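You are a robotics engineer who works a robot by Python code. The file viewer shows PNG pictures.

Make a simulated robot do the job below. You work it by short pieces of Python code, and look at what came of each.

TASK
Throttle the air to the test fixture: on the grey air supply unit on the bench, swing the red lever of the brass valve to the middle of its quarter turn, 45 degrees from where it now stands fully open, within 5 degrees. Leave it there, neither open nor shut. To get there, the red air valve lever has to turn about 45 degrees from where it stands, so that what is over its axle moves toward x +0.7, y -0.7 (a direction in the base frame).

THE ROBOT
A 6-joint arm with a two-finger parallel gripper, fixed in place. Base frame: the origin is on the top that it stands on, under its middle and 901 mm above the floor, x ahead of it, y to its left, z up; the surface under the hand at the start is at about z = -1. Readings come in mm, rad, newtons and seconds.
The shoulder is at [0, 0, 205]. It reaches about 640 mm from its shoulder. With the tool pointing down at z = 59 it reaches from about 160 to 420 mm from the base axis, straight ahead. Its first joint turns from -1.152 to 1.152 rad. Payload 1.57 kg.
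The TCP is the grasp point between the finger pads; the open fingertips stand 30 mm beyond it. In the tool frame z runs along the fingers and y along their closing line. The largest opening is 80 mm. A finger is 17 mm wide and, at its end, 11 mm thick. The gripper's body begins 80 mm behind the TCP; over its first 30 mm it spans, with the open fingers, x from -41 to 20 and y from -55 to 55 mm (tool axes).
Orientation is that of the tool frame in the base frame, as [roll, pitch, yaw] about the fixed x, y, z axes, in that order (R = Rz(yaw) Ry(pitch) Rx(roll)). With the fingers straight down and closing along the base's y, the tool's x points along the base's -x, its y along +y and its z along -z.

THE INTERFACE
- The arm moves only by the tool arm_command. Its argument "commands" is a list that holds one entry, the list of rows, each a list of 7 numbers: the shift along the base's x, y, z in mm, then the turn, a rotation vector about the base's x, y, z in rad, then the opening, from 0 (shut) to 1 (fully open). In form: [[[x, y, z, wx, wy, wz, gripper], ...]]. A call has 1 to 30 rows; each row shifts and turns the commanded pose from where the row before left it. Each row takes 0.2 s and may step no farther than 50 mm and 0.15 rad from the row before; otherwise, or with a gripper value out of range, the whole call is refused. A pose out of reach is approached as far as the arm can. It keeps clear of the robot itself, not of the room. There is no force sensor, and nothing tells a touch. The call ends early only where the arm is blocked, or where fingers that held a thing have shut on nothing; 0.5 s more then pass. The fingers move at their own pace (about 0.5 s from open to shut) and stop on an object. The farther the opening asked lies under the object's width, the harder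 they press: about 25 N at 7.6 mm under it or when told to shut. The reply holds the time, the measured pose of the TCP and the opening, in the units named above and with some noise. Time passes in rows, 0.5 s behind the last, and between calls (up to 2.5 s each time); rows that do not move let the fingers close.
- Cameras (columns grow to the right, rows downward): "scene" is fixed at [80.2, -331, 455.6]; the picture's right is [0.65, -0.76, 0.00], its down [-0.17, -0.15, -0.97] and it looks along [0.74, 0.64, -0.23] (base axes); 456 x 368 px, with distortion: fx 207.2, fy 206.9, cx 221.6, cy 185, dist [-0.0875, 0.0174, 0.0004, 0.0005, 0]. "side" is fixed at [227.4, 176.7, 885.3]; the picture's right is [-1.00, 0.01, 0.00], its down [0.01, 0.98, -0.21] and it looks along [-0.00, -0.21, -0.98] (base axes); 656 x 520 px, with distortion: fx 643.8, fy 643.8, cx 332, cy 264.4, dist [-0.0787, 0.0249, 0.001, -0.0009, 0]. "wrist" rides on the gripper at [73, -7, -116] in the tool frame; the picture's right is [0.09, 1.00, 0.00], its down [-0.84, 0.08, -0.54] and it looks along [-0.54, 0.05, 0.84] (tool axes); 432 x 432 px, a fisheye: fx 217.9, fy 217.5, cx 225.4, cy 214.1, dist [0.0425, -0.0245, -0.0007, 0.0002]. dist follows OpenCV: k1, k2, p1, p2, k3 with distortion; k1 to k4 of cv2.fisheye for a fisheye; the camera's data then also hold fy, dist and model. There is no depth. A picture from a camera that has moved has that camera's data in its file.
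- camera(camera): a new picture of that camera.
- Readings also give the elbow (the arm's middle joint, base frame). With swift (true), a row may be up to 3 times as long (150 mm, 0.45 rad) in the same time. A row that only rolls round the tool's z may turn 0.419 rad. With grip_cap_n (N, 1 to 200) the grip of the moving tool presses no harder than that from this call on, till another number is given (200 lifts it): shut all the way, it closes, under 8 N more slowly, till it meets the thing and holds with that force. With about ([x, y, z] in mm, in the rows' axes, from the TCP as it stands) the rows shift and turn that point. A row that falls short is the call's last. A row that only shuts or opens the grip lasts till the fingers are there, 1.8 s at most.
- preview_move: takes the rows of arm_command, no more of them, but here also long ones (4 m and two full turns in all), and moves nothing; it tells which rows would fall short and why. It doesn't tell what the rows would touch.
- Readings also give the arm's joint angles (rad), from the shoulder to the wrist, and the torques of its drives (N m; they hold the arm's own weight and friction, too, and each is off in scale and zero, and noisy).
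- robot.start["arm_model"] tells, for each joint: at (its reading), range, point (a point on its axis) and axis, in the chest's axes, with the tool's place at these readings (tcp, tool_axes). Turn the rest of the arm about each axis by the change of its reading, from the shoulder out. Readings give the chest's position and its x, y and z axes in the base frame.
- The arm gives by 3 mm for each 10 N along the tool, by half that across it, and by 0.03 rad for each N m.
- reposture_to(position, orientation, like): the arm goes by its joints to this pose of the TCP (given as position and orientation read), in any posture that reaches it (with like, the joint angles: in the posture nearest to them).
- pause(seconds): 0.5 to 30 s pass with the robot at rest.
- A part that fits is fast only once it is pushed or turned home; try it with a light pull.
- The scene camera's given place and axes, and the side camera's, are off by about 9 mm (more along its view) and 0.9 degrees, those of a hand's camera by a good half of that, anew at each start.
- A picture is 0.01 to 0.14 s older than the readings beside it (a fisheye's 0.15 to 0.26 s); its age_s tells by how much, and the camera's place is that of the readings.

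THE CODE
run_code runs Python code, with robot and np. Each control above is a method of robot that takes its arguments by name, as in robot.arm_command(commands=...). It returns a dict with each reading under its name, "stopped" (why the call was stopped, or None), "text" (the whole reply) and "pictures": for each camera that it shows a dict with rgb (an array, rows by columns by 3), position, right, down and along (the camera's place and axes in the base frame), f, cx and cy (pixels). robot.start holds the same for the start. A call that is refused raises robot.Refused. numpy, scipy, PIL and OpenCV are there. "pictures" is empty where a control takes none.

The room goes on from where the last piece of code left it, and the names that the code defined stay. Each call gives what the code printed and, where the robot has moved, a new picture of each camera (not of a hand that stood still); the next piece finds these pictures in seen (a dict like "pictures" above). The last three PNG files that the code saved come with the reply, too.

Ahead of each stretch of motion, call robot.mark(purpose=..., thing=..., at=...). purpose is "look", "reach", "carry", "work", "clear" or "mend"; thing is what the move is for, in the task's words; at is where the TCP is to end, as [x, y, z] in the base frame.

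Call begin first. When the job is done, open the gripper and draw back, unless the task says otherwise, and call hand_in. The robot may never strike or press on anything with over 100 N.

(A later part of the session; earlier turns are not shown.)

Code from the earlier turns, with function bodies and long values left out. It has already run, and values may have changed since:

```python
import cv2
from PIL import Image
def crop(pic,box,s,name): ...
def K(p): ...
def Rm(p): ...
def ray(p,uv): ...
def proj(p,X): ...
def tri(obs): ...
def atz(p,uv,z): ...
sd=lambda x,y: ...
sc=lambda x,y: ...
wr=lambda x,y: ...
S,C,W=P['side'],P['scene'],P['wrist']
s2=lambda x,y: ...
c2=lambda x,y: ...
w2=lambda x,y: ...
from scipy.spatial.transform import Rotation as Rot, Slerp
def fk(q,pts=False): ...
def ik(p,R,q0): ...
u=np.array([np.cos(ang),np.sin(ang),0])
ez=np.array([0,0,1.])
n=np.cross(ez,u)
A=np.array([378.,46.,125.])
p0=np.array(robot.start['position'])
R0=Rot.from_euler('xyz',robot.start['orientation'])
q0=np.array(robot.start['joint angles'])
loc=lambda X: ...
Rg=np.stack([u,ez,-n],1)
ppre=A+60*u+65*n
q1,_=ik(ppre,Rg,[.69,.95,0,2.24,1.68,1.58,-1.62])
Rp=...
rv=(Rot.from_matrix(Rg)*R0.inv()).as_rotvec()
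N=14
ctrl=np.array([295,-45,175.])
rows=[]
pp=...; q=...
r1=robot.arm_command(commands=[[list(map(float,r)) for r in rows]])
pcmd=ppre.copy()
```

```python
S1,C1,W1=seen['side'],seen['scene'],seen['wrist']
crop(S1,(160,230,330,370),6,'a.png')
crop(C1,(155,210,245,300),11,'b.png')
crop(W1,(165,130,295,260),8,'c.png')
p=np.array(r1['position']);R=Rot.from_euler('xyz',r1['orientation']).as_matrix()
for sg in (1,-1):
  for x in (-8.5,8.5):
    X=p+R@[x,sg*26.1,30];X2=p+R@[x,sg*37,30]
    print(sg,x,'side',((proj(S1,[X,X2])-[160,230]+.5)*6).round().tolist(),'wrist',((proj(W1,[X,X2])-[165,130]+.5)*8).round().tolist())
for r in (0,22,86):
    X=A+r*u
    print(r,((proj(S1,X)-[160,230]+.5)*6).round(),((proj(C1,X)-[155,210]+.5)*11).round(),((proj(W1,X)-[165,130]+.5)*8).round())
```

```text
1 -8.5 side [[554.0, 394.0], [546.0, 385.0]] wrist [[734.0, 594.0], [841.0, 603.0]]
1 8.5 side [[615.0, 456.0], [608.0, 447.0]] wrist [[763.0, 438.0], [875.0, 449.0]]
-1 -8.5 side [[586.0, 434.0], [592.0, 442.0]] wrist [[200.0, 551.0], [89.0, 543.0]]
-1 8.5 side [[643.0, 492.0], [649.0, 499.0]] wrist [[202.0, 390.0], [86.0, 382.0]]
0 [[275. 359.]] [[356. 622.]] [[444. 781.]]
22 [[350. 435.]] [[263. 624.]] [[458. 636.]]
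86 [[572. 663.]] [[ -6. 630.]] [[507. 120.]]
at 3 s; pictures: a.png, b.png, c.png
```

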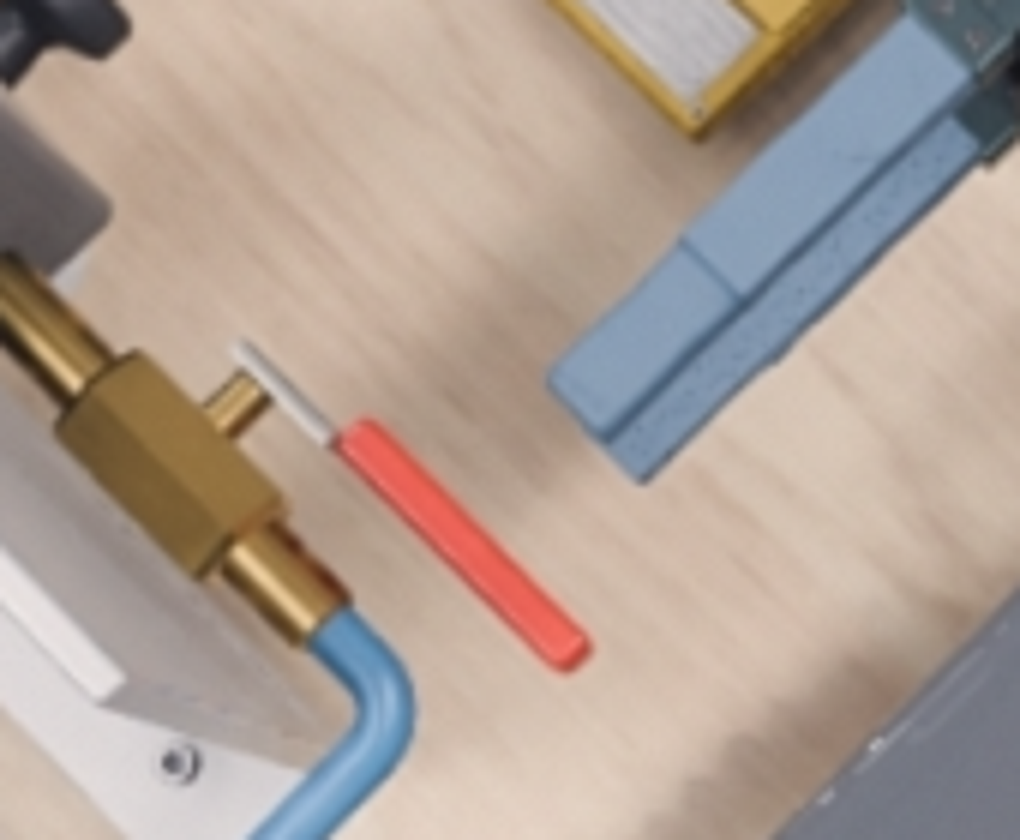

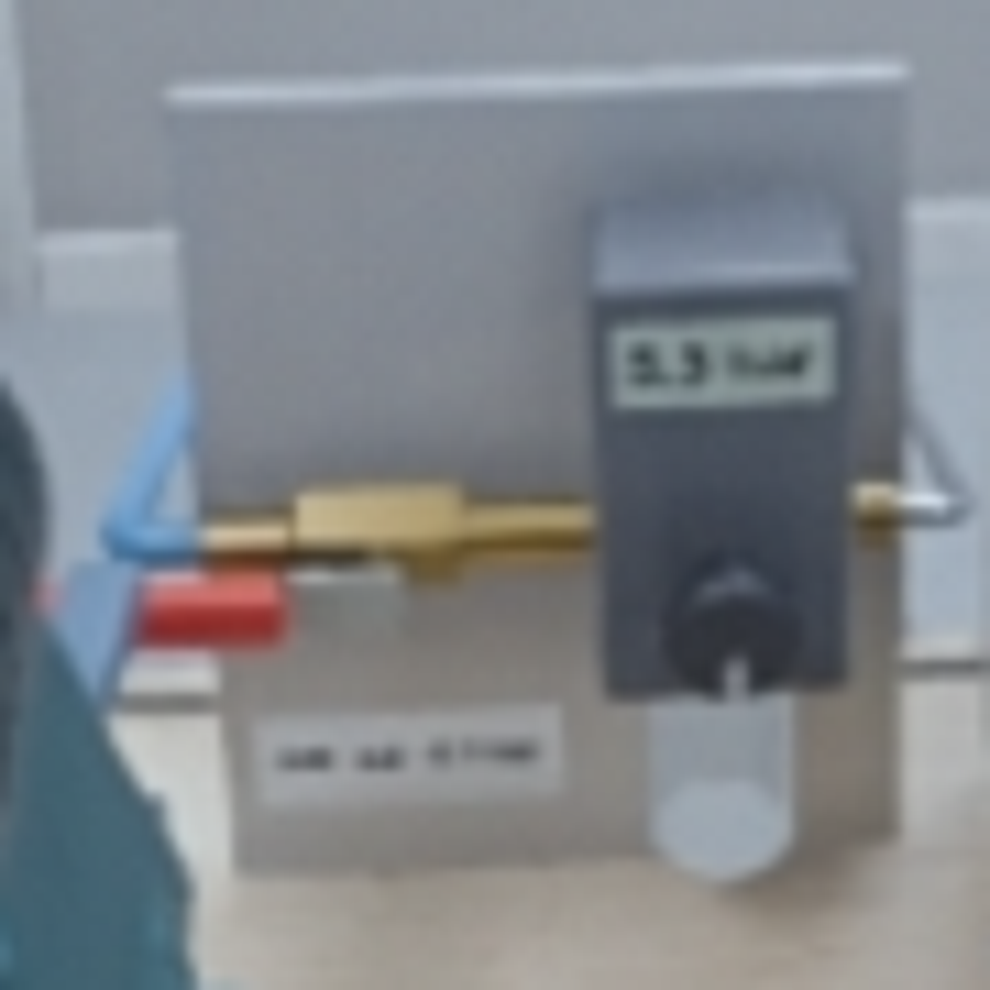

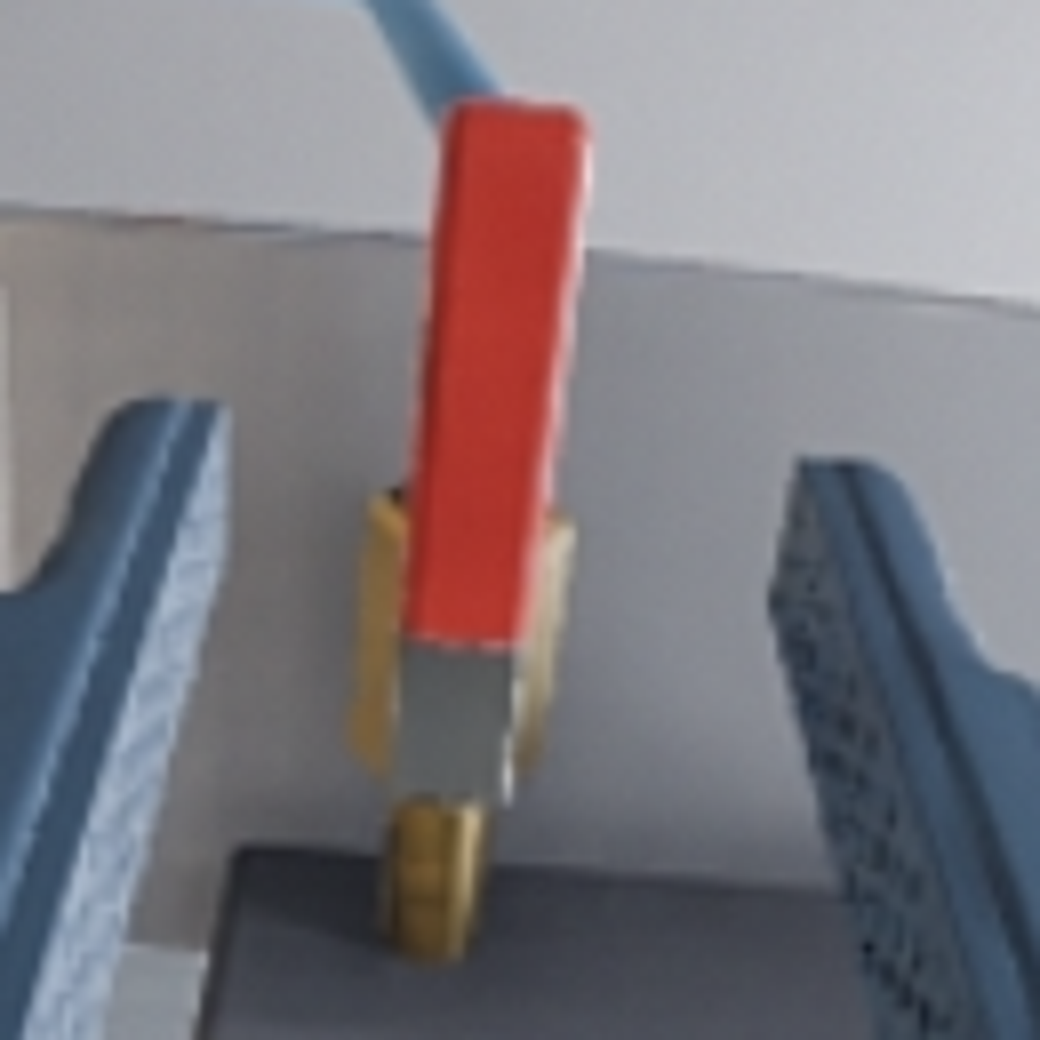

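```python
A=A+1.7*u;A[2]=123.3
pg=A+60*u+16*n
d=pg-pcmd
rows=[[*(d*f),0,0,0,g] for f,g in ((.4,.58),(.35,.5),(.25,.45))]+[[0,0,0,0,0,0,0]]
robot.mark(purpose="reach",thing="red lever of the brass valve",at=pg.round(1).tolist())
r2=robot.arm_command(commands=[[list(map(float,r)) for r in rows]])
print(r2['text'],pg);pcmd=pg.copy()
```

```text
clock: 4.9
position: [322.9, 79.3, 123.3]
orientation: [1.569, -0.004, 2.35]
finger_gap: 15.8
joint angles: [0.466, 0.955, 0.0, 2.185, 1.897, 1.571, -1.566]
joint torques: [0.16, -4.47, 0.01, -0.15, -0.02, 0.75, -0.01]
elbow: [177.6, -87.1, 319.5]
joints allow a turn about the tool's z of: [4.538, -1.396]
chest position: [0.3, -0.6, 204.2]
chest axes: [[1.0, 0.0, 0.0], [0.0, 1.0, 0.0], [0.0, 0.0, 1.0]] [323.28473989  78.69755819 123.3       ]
at 5 s; pictures: scene, wrist, side
```

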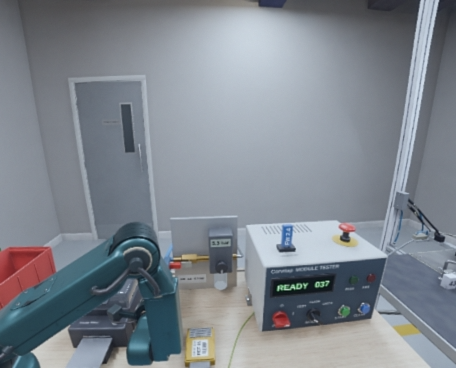

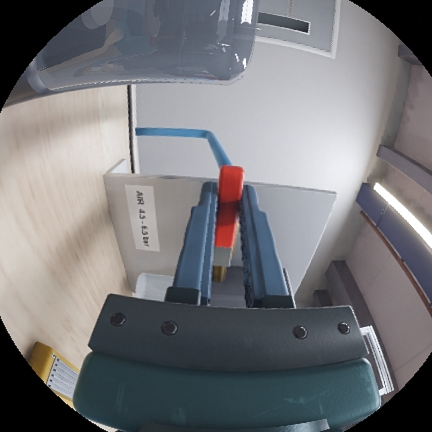

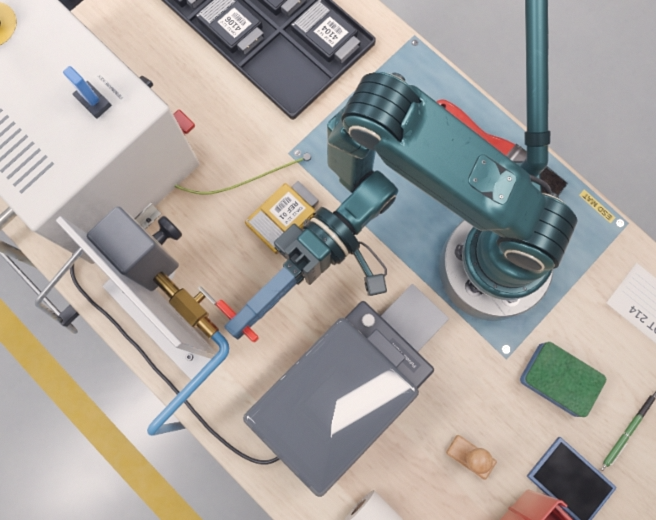

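```python
S2,C2,W2=seen['side'],seen['scene'],seen['wrist']
crop(S2,(160,230,330,370),6,'a.png')
crop(W2,(165,150,295,300),7,'c.png')
about=(A-pcmd)
w=-n*np.radians(45)
print('over the axle moves',np.cross(w,ez),'tip moves',np.cross(w,u))
fr=np.array([.5,.9,1,1,1,1,1,1,.9,.5]);fr/=fr.sum()
rows=[[0,0,0,*map(float,w*f),0] for f in fr]
try: print(robot.preview_move(commands=[rows],about=about.tolist())['text'])
except Exception as e: print(e)
```

```text
over the axle moves [ 0.55146972 -0.55922395  0.        ] tip moves [0.         0.         0.78539816]
every row is in reach
at 5 s; pictures: scene, wrist, side, a.png, c.png
```

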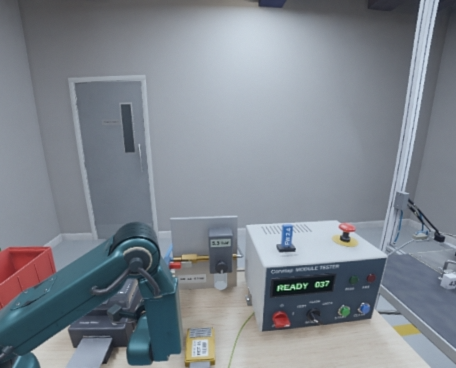

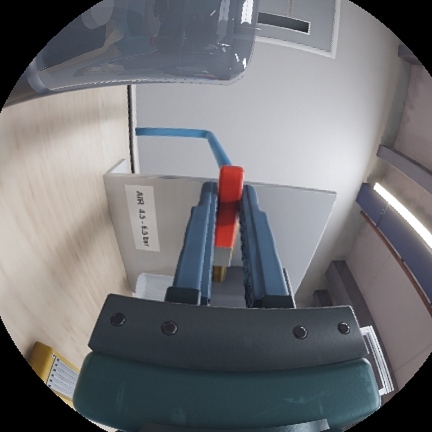

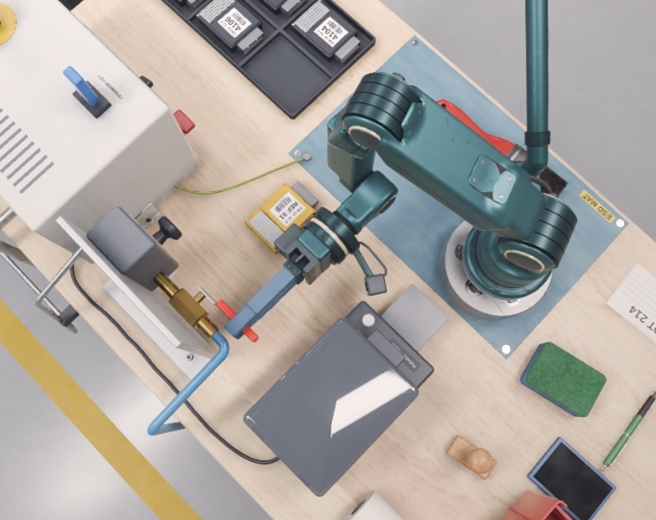

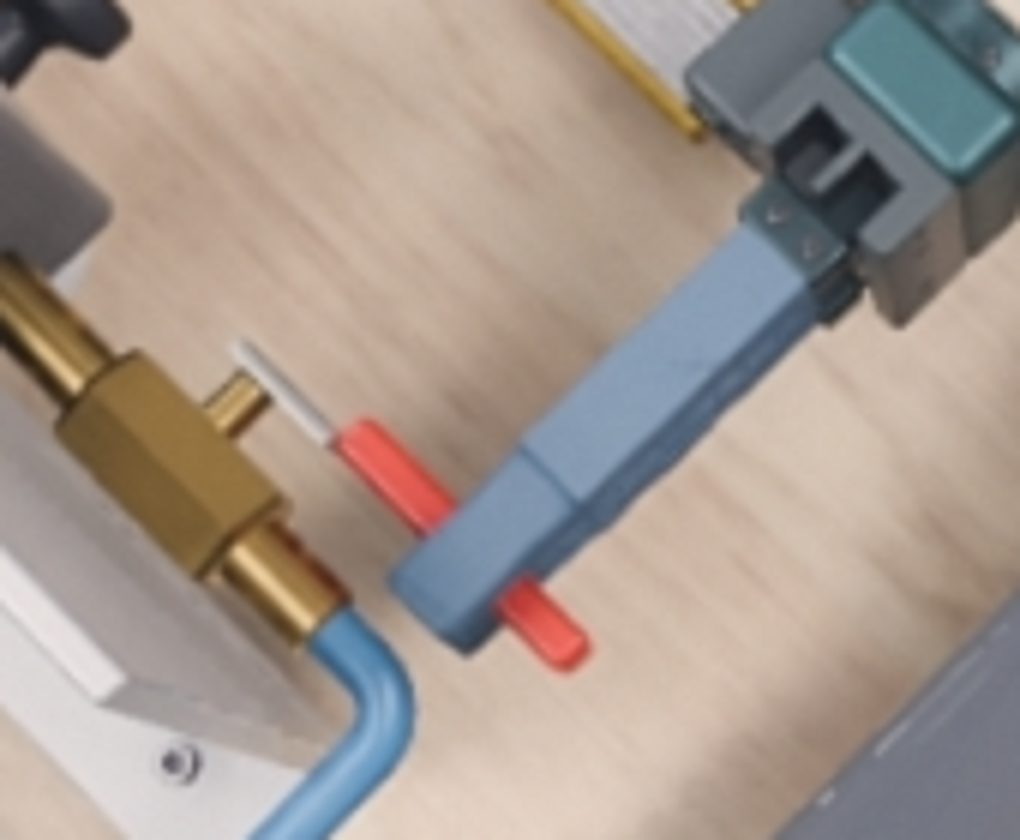

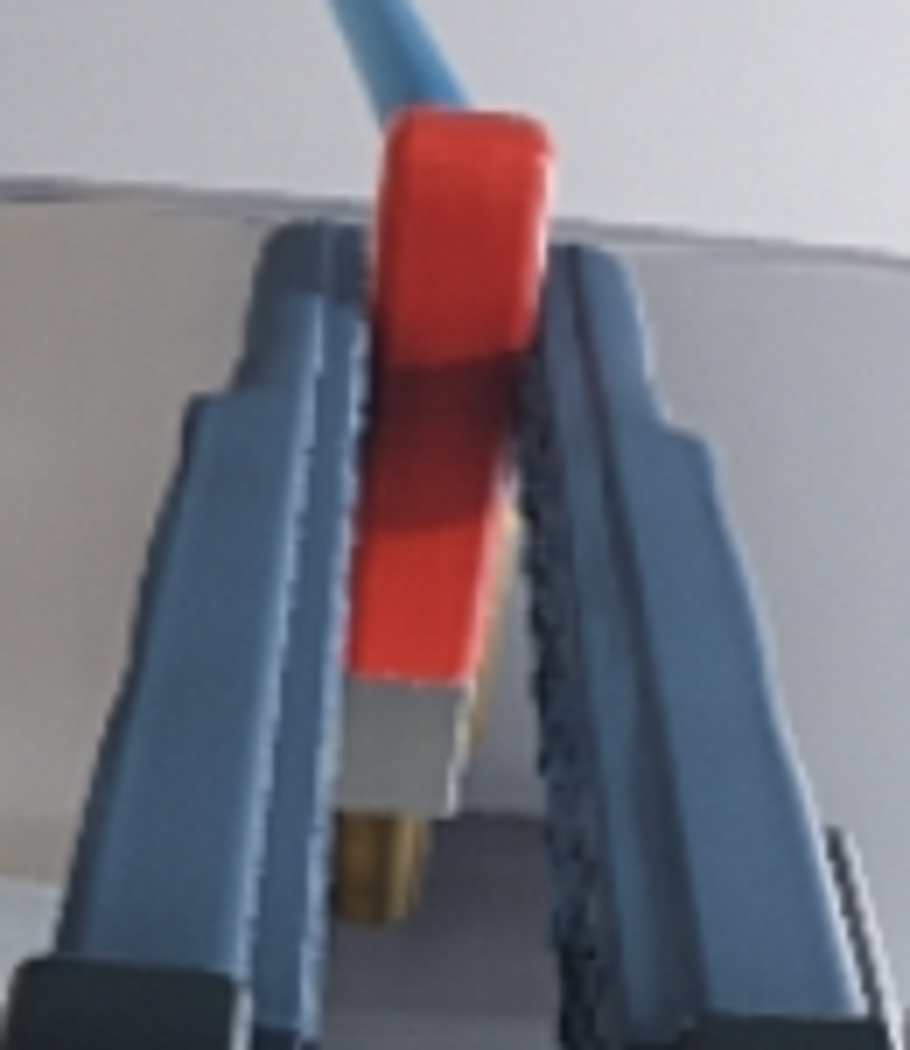

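```python
Rw=Rot.from_rotvec(w).as_matrix()
pend=A+Rw@(pcmd-A)
robot.mark(purpose="work",thing="red lever of the brass valve",at=pend.round(1).tolist())
r3=robot.arm_command(commands=[rows],about=about.tolist())
print(r3['text'],pend);pcmd=pend.copy()
dR=(Rot.from_euler('xyz',r3['orientation'])*Rot.from_euler('xyz',r2['orientation']).inv()).as_rotvec()
print('hand turned',np.degrees(dR@-n))
v=np.array(r3['position'])-A;print('pos angle',np.degrees(np.arctan2(v[2],v@u)),np.hypot(v[2],v@u))
```

```text
clock: 7.5
position: [335.1, 68.4, 165.3]
orientation: [1.578, -0.791, 2.349]
finger_gap: 15.8
joint angles: [0.487, 0.737, 0.0, 2.162, 1.862, 1.494, -0.546]
joint torques: [0.92, -7.53, 0.06, -2.32, 1.03, 2.27, -0.11]
elbow: [150.0, -80.0, 358.2]
joints allow a turn about the tool's z of: [3.491, -2.443]
chest position: [0.3, -0.6, 204.2]
chest axes: [[1.0, 0.0, -0.0001], [0.0, 1.0, 0.0], [0.0001, 0.0, 1.0]] [335.62409196  66.18470216 165.72640687]
hand turned 45.09131409149317
pos angle 43.42706566110088 61.09707149400809
at 8 s; pictures: scene, wrist, side
```

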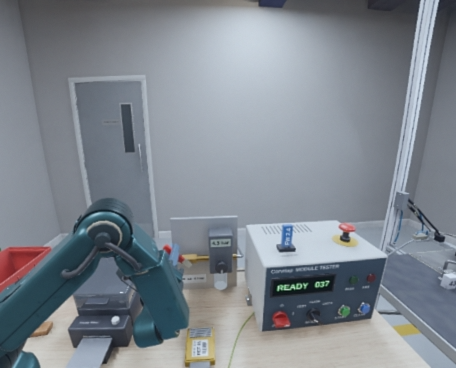

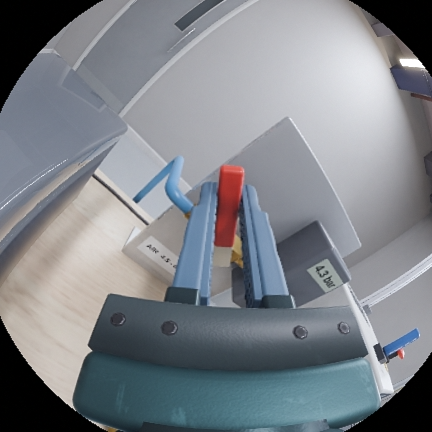

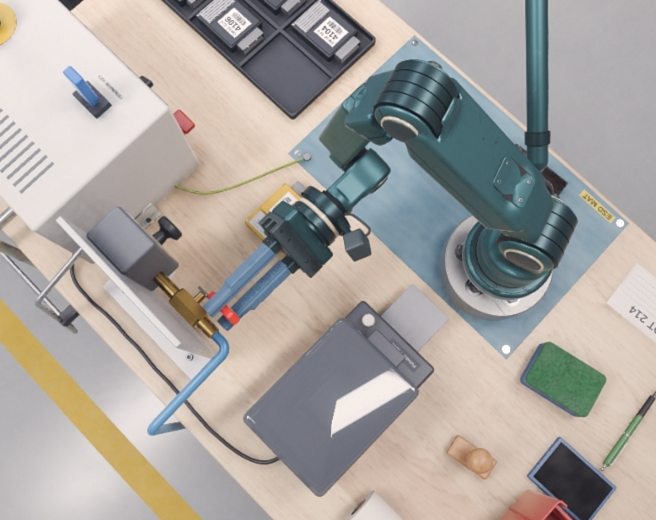

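```python
S3,C3,W3=seen['side'],seen['scene'],seen['wrist']
def rect(p,nn=4,s=6):
    uu,zz=np.meshgrid(np.arange(110,-50,-1/s),np.arange(125,-40,-1/s))
    X=A+uu[...,None]*u+zz[...,None]*ez+nn*n
    m=proj(p,X.reshape(-1,3)).reshape(*uu.shape,2).astype(np.float32)
    return cv2.remap(p['rgb'].astype(np.uint8),m[...,0],m[...,1],cv2.INTER_CUBIC),uu,zz
def lever(p):
    im,uu,zz=rect(p);f=im.astype(float)
    m=((f[...,0]>1.7*f[...,1])&(f[...,0]>1.35*f[...,2])&(f[...,0]>45)).astype(np.uint8)
    k,l,st,_=cv2.connectedComponentsWithStats(m);m=l==1+np.argmax(st[1:,4])
    pts=np.c_[uu[m],zz[m]];c=pts.mean(0);v=np.linalg.svd(pts-c,full_matrices=False)[2][0];v*=np.sign(v[0])
    return np.degrees(np.arctan2(v[1],v[0])).round(2),c.round(1),np.ptp(pts@v).round(1)
for Wk in (W1,W2,W3): print(lever(Wk))
Image.fromarray(rect(W3)[0]).save('b.png')
crop(W3,(165,150,295,300),7,'c.png')
crop(S3,(160,230,330,370),6,'a.png')
for th in (0,40,43,45,50):
    t=np.radians(th);print(th,((proj(S3,A+85*(np.cos(t)*u+np.sin(t)*ez))-[160,230]+.5)*6).round())
```

```text
(np.float64(0.73), array([54. ,  2.1]), np.float64(65.3))
(np.float64(0.55), array([53.5,  4.1]), np.float64(66.8))
(np.float64(45.2), array([38.2, 38.8]), np.float64(65.9))
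0 [[576. 666.]]
40 [[467. 563.]]
43 [[453. 549.]]
45 [[443. 540.]]
50 [[419. 516.]]
at 8 s; pictures: b.png, c.png, a.png
```

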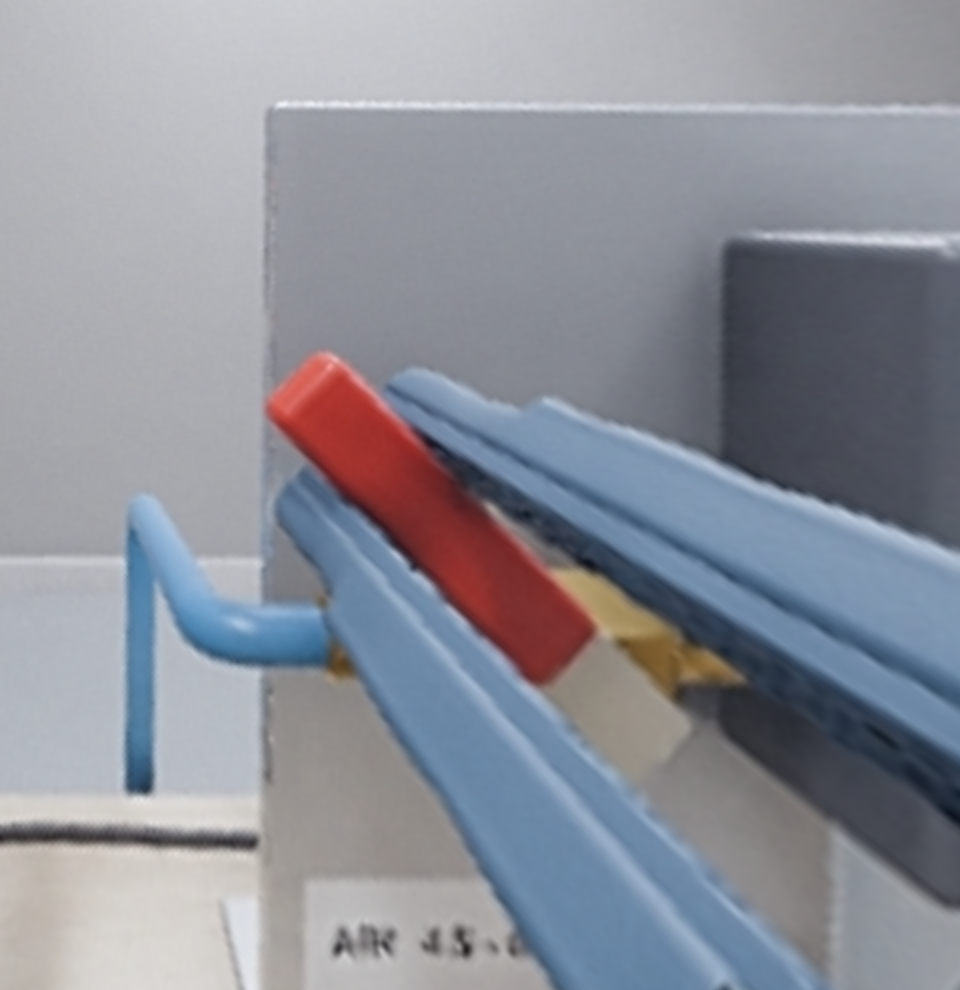

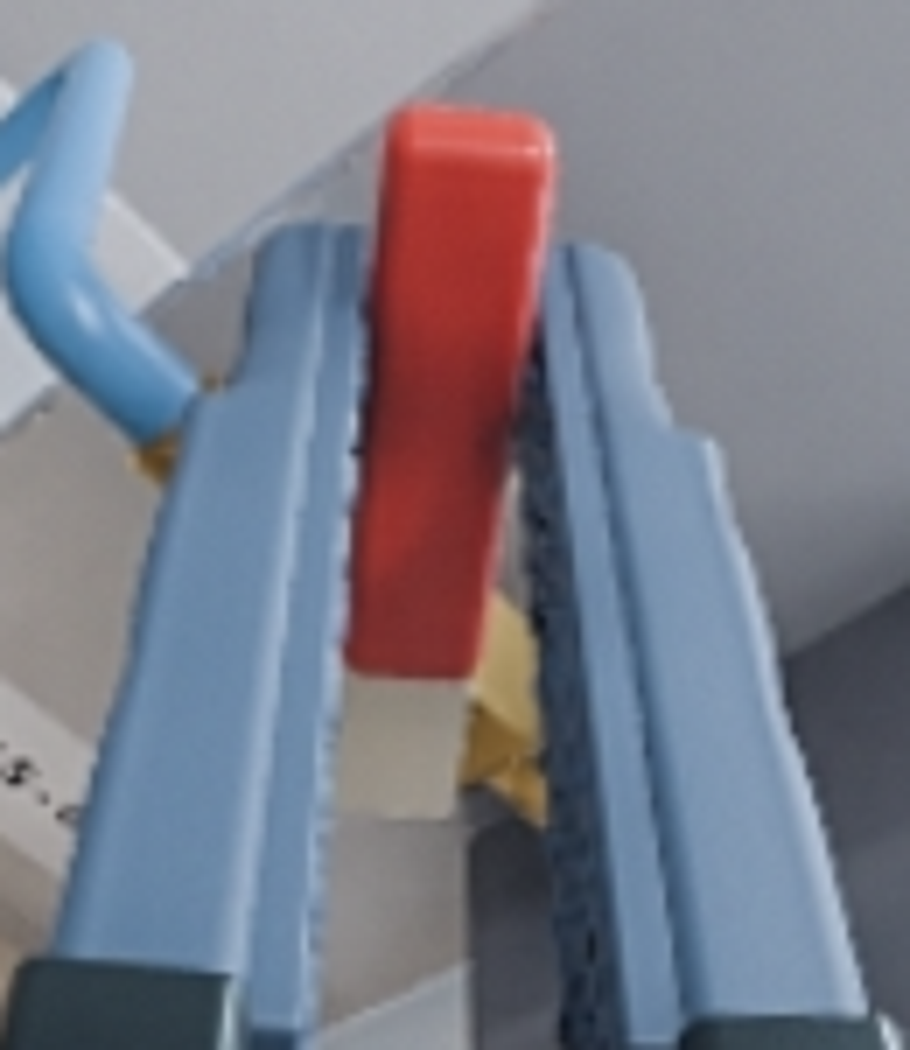

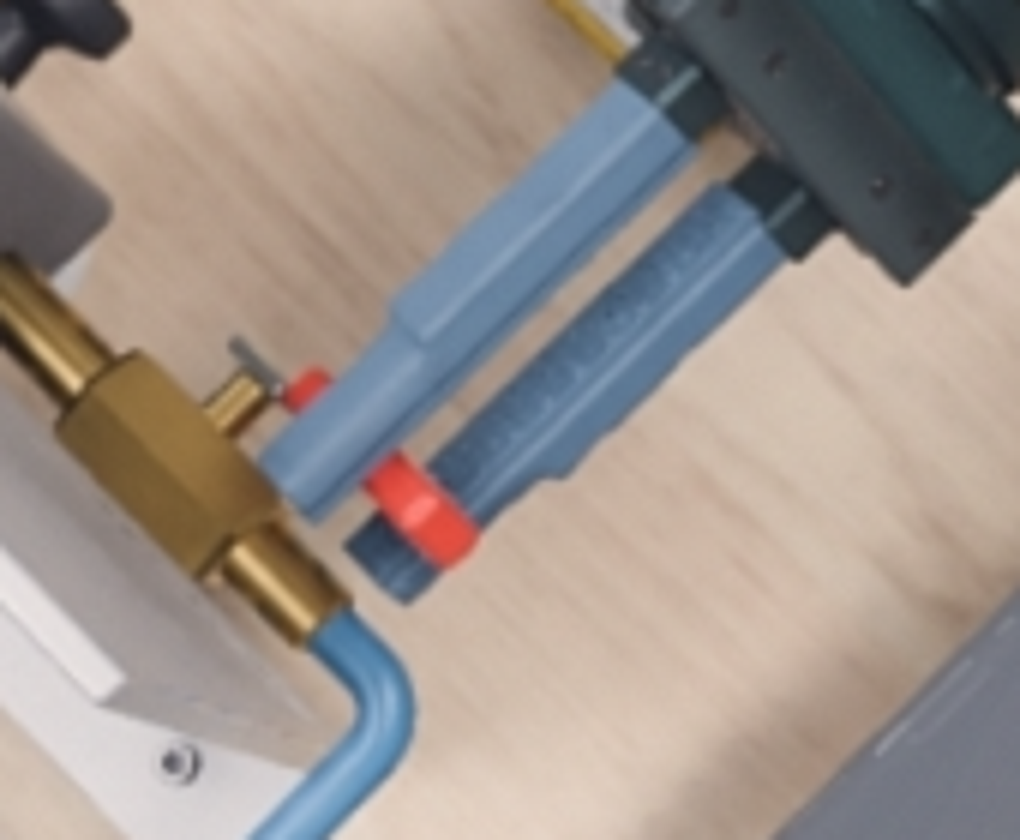

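```python
steps=[(0*n,.45),(12*n,.5),(23*n,.6),(25*n+8*ez,.85),(18*n+12*ez,1)]
rows=[[*map(float,d),0,0,0,g] for d,g in steps]
pout=pcmd+sum(d for d,g in steps)
t=robot.preview_move(commands=[rows])['text'];print(t)
if 'every row is in reach' in t:
    robot.mark(purpose="clear",thing="red lever of the brass valve",at=pout.round(1).tolist())
    r4=robot.arm_command(commands=[rows]);print(r4['text'])
```

```text
every row is in reach
clock: 9.4
position: [279.5, 11.6, 186.4]
orientation: [1.578, -0.787, 2.347]
finger_gap: 79.7
joint angles: [0.824, 0.609, 0.0, 2.239, 1.536, 1.576, -0.49]
joint torques: [0.5, -3.52, 0.05, -0.85, 0.19, 0.92, 0.07]
elbow: [100.6, -107.3, 376.1]
joints allow a turn about the tool's z of: [3.491, -2.443]
chest position: [0.3, -0.6, 204.2]
chest axes: [[1.0, 0.0, 0.0], [0.0, 1.0, 0.0], [0.0, 0.0, 1.0]]
at 9 s; pictures: scene, wrist, side
```

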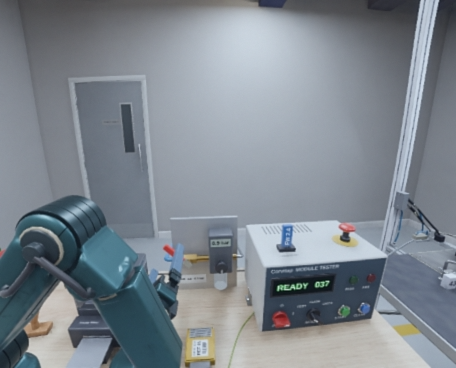

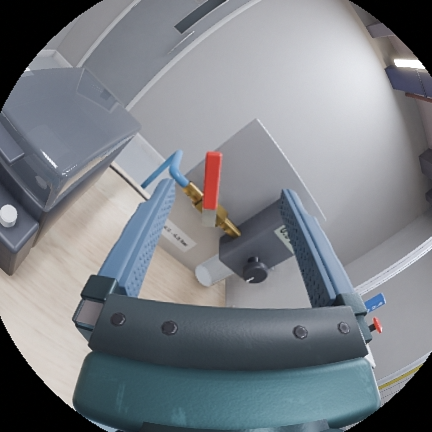

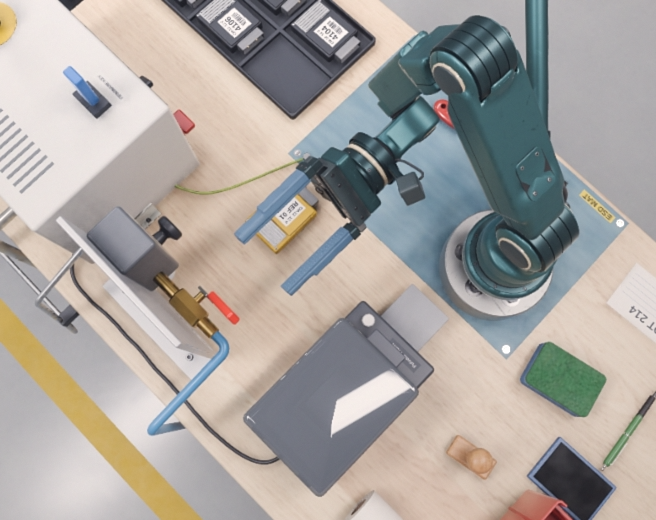

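```python
W4=robot.camera(camera='wrist')['pictures']['wrist'];C4=robot.camera(camera='scene')['pictures']['scene'];S4=robot.camera(camera='side')['pictures']['side']
print(lever(seen['wrist']),lever(W4))
Image.fromarray(rect(W4)[0]).save('b.png')
crop(S4,(160,230,330,370),6,'a.png')
crop(C4,(155,210,245,300),10,'c.png')
```

```text
(np.float64(45.92), array([36.9, 38.7]), np.float64(66.1)) (np.float64(45.92), array([36.9, 38.7]), np.float64(66.1))
at 9 s; pictures: b.png, a.png, c.png
```

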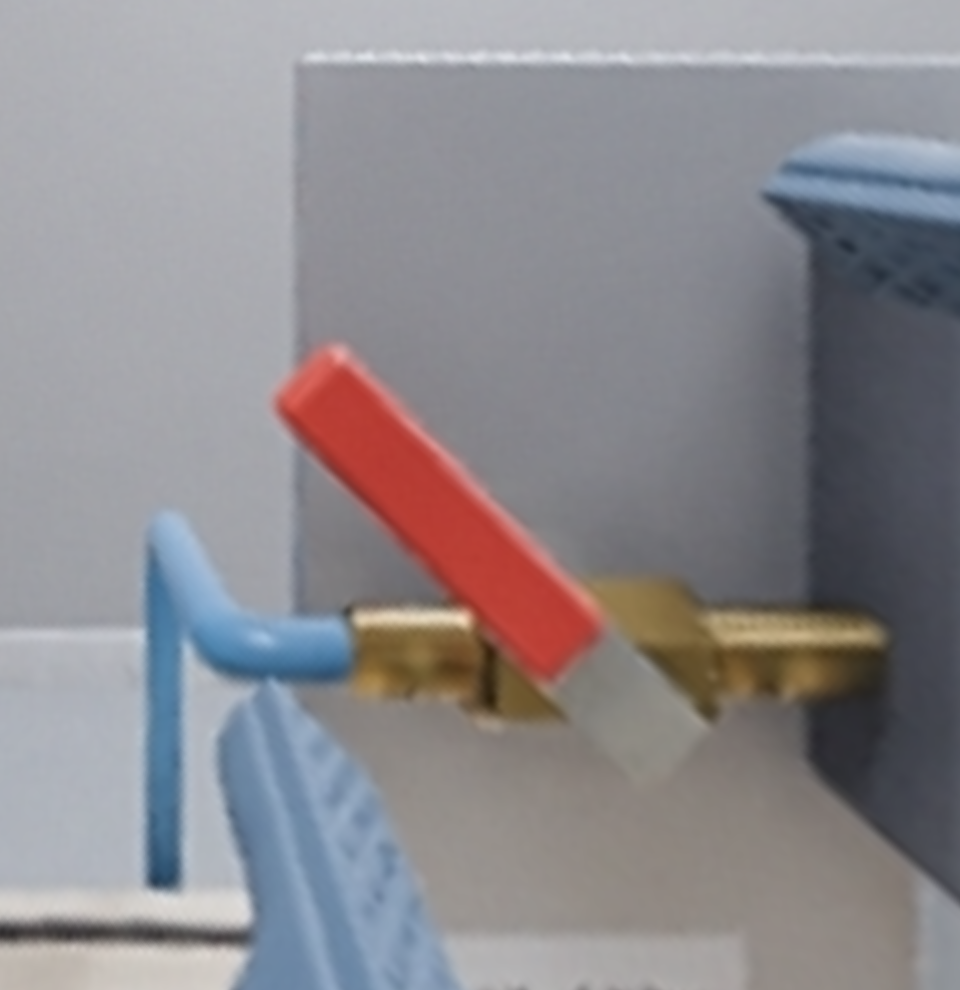

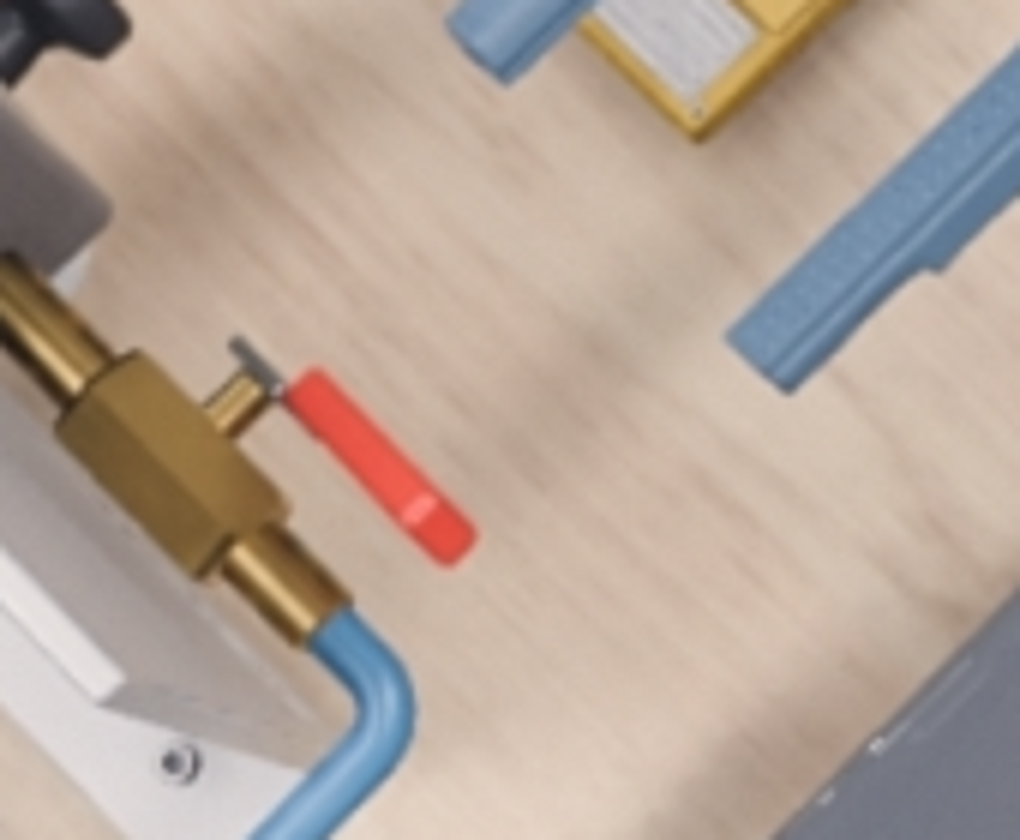

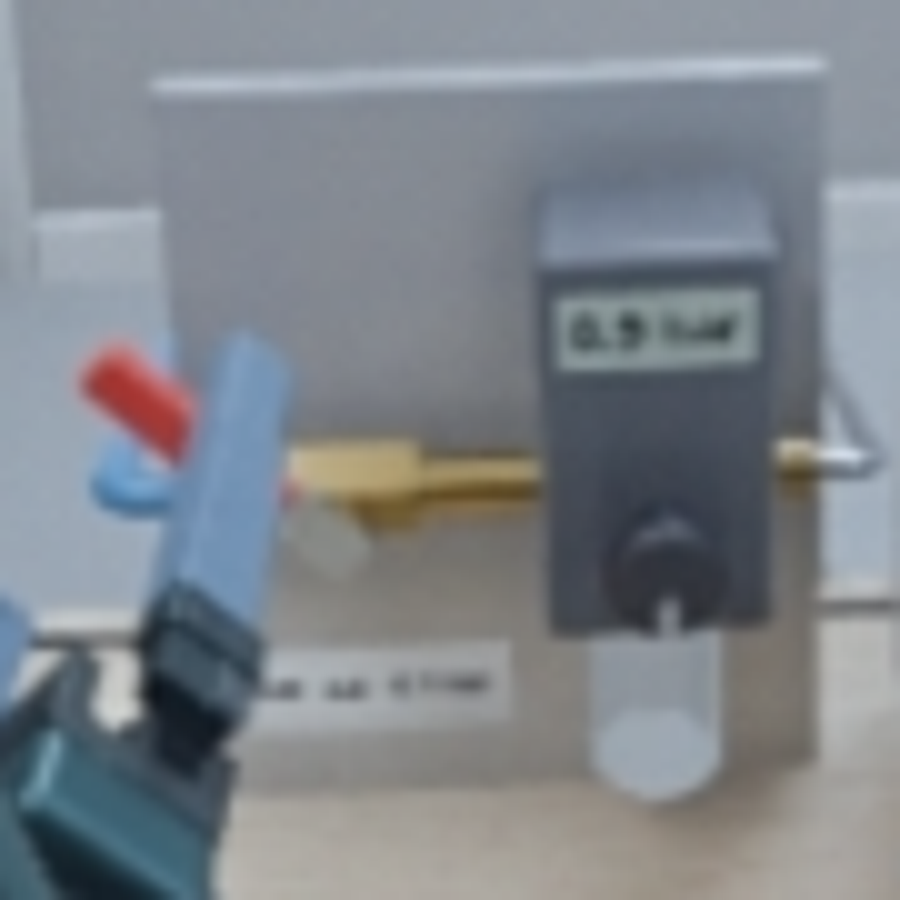

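Request:
hand_in()

```text
Handed in.
```

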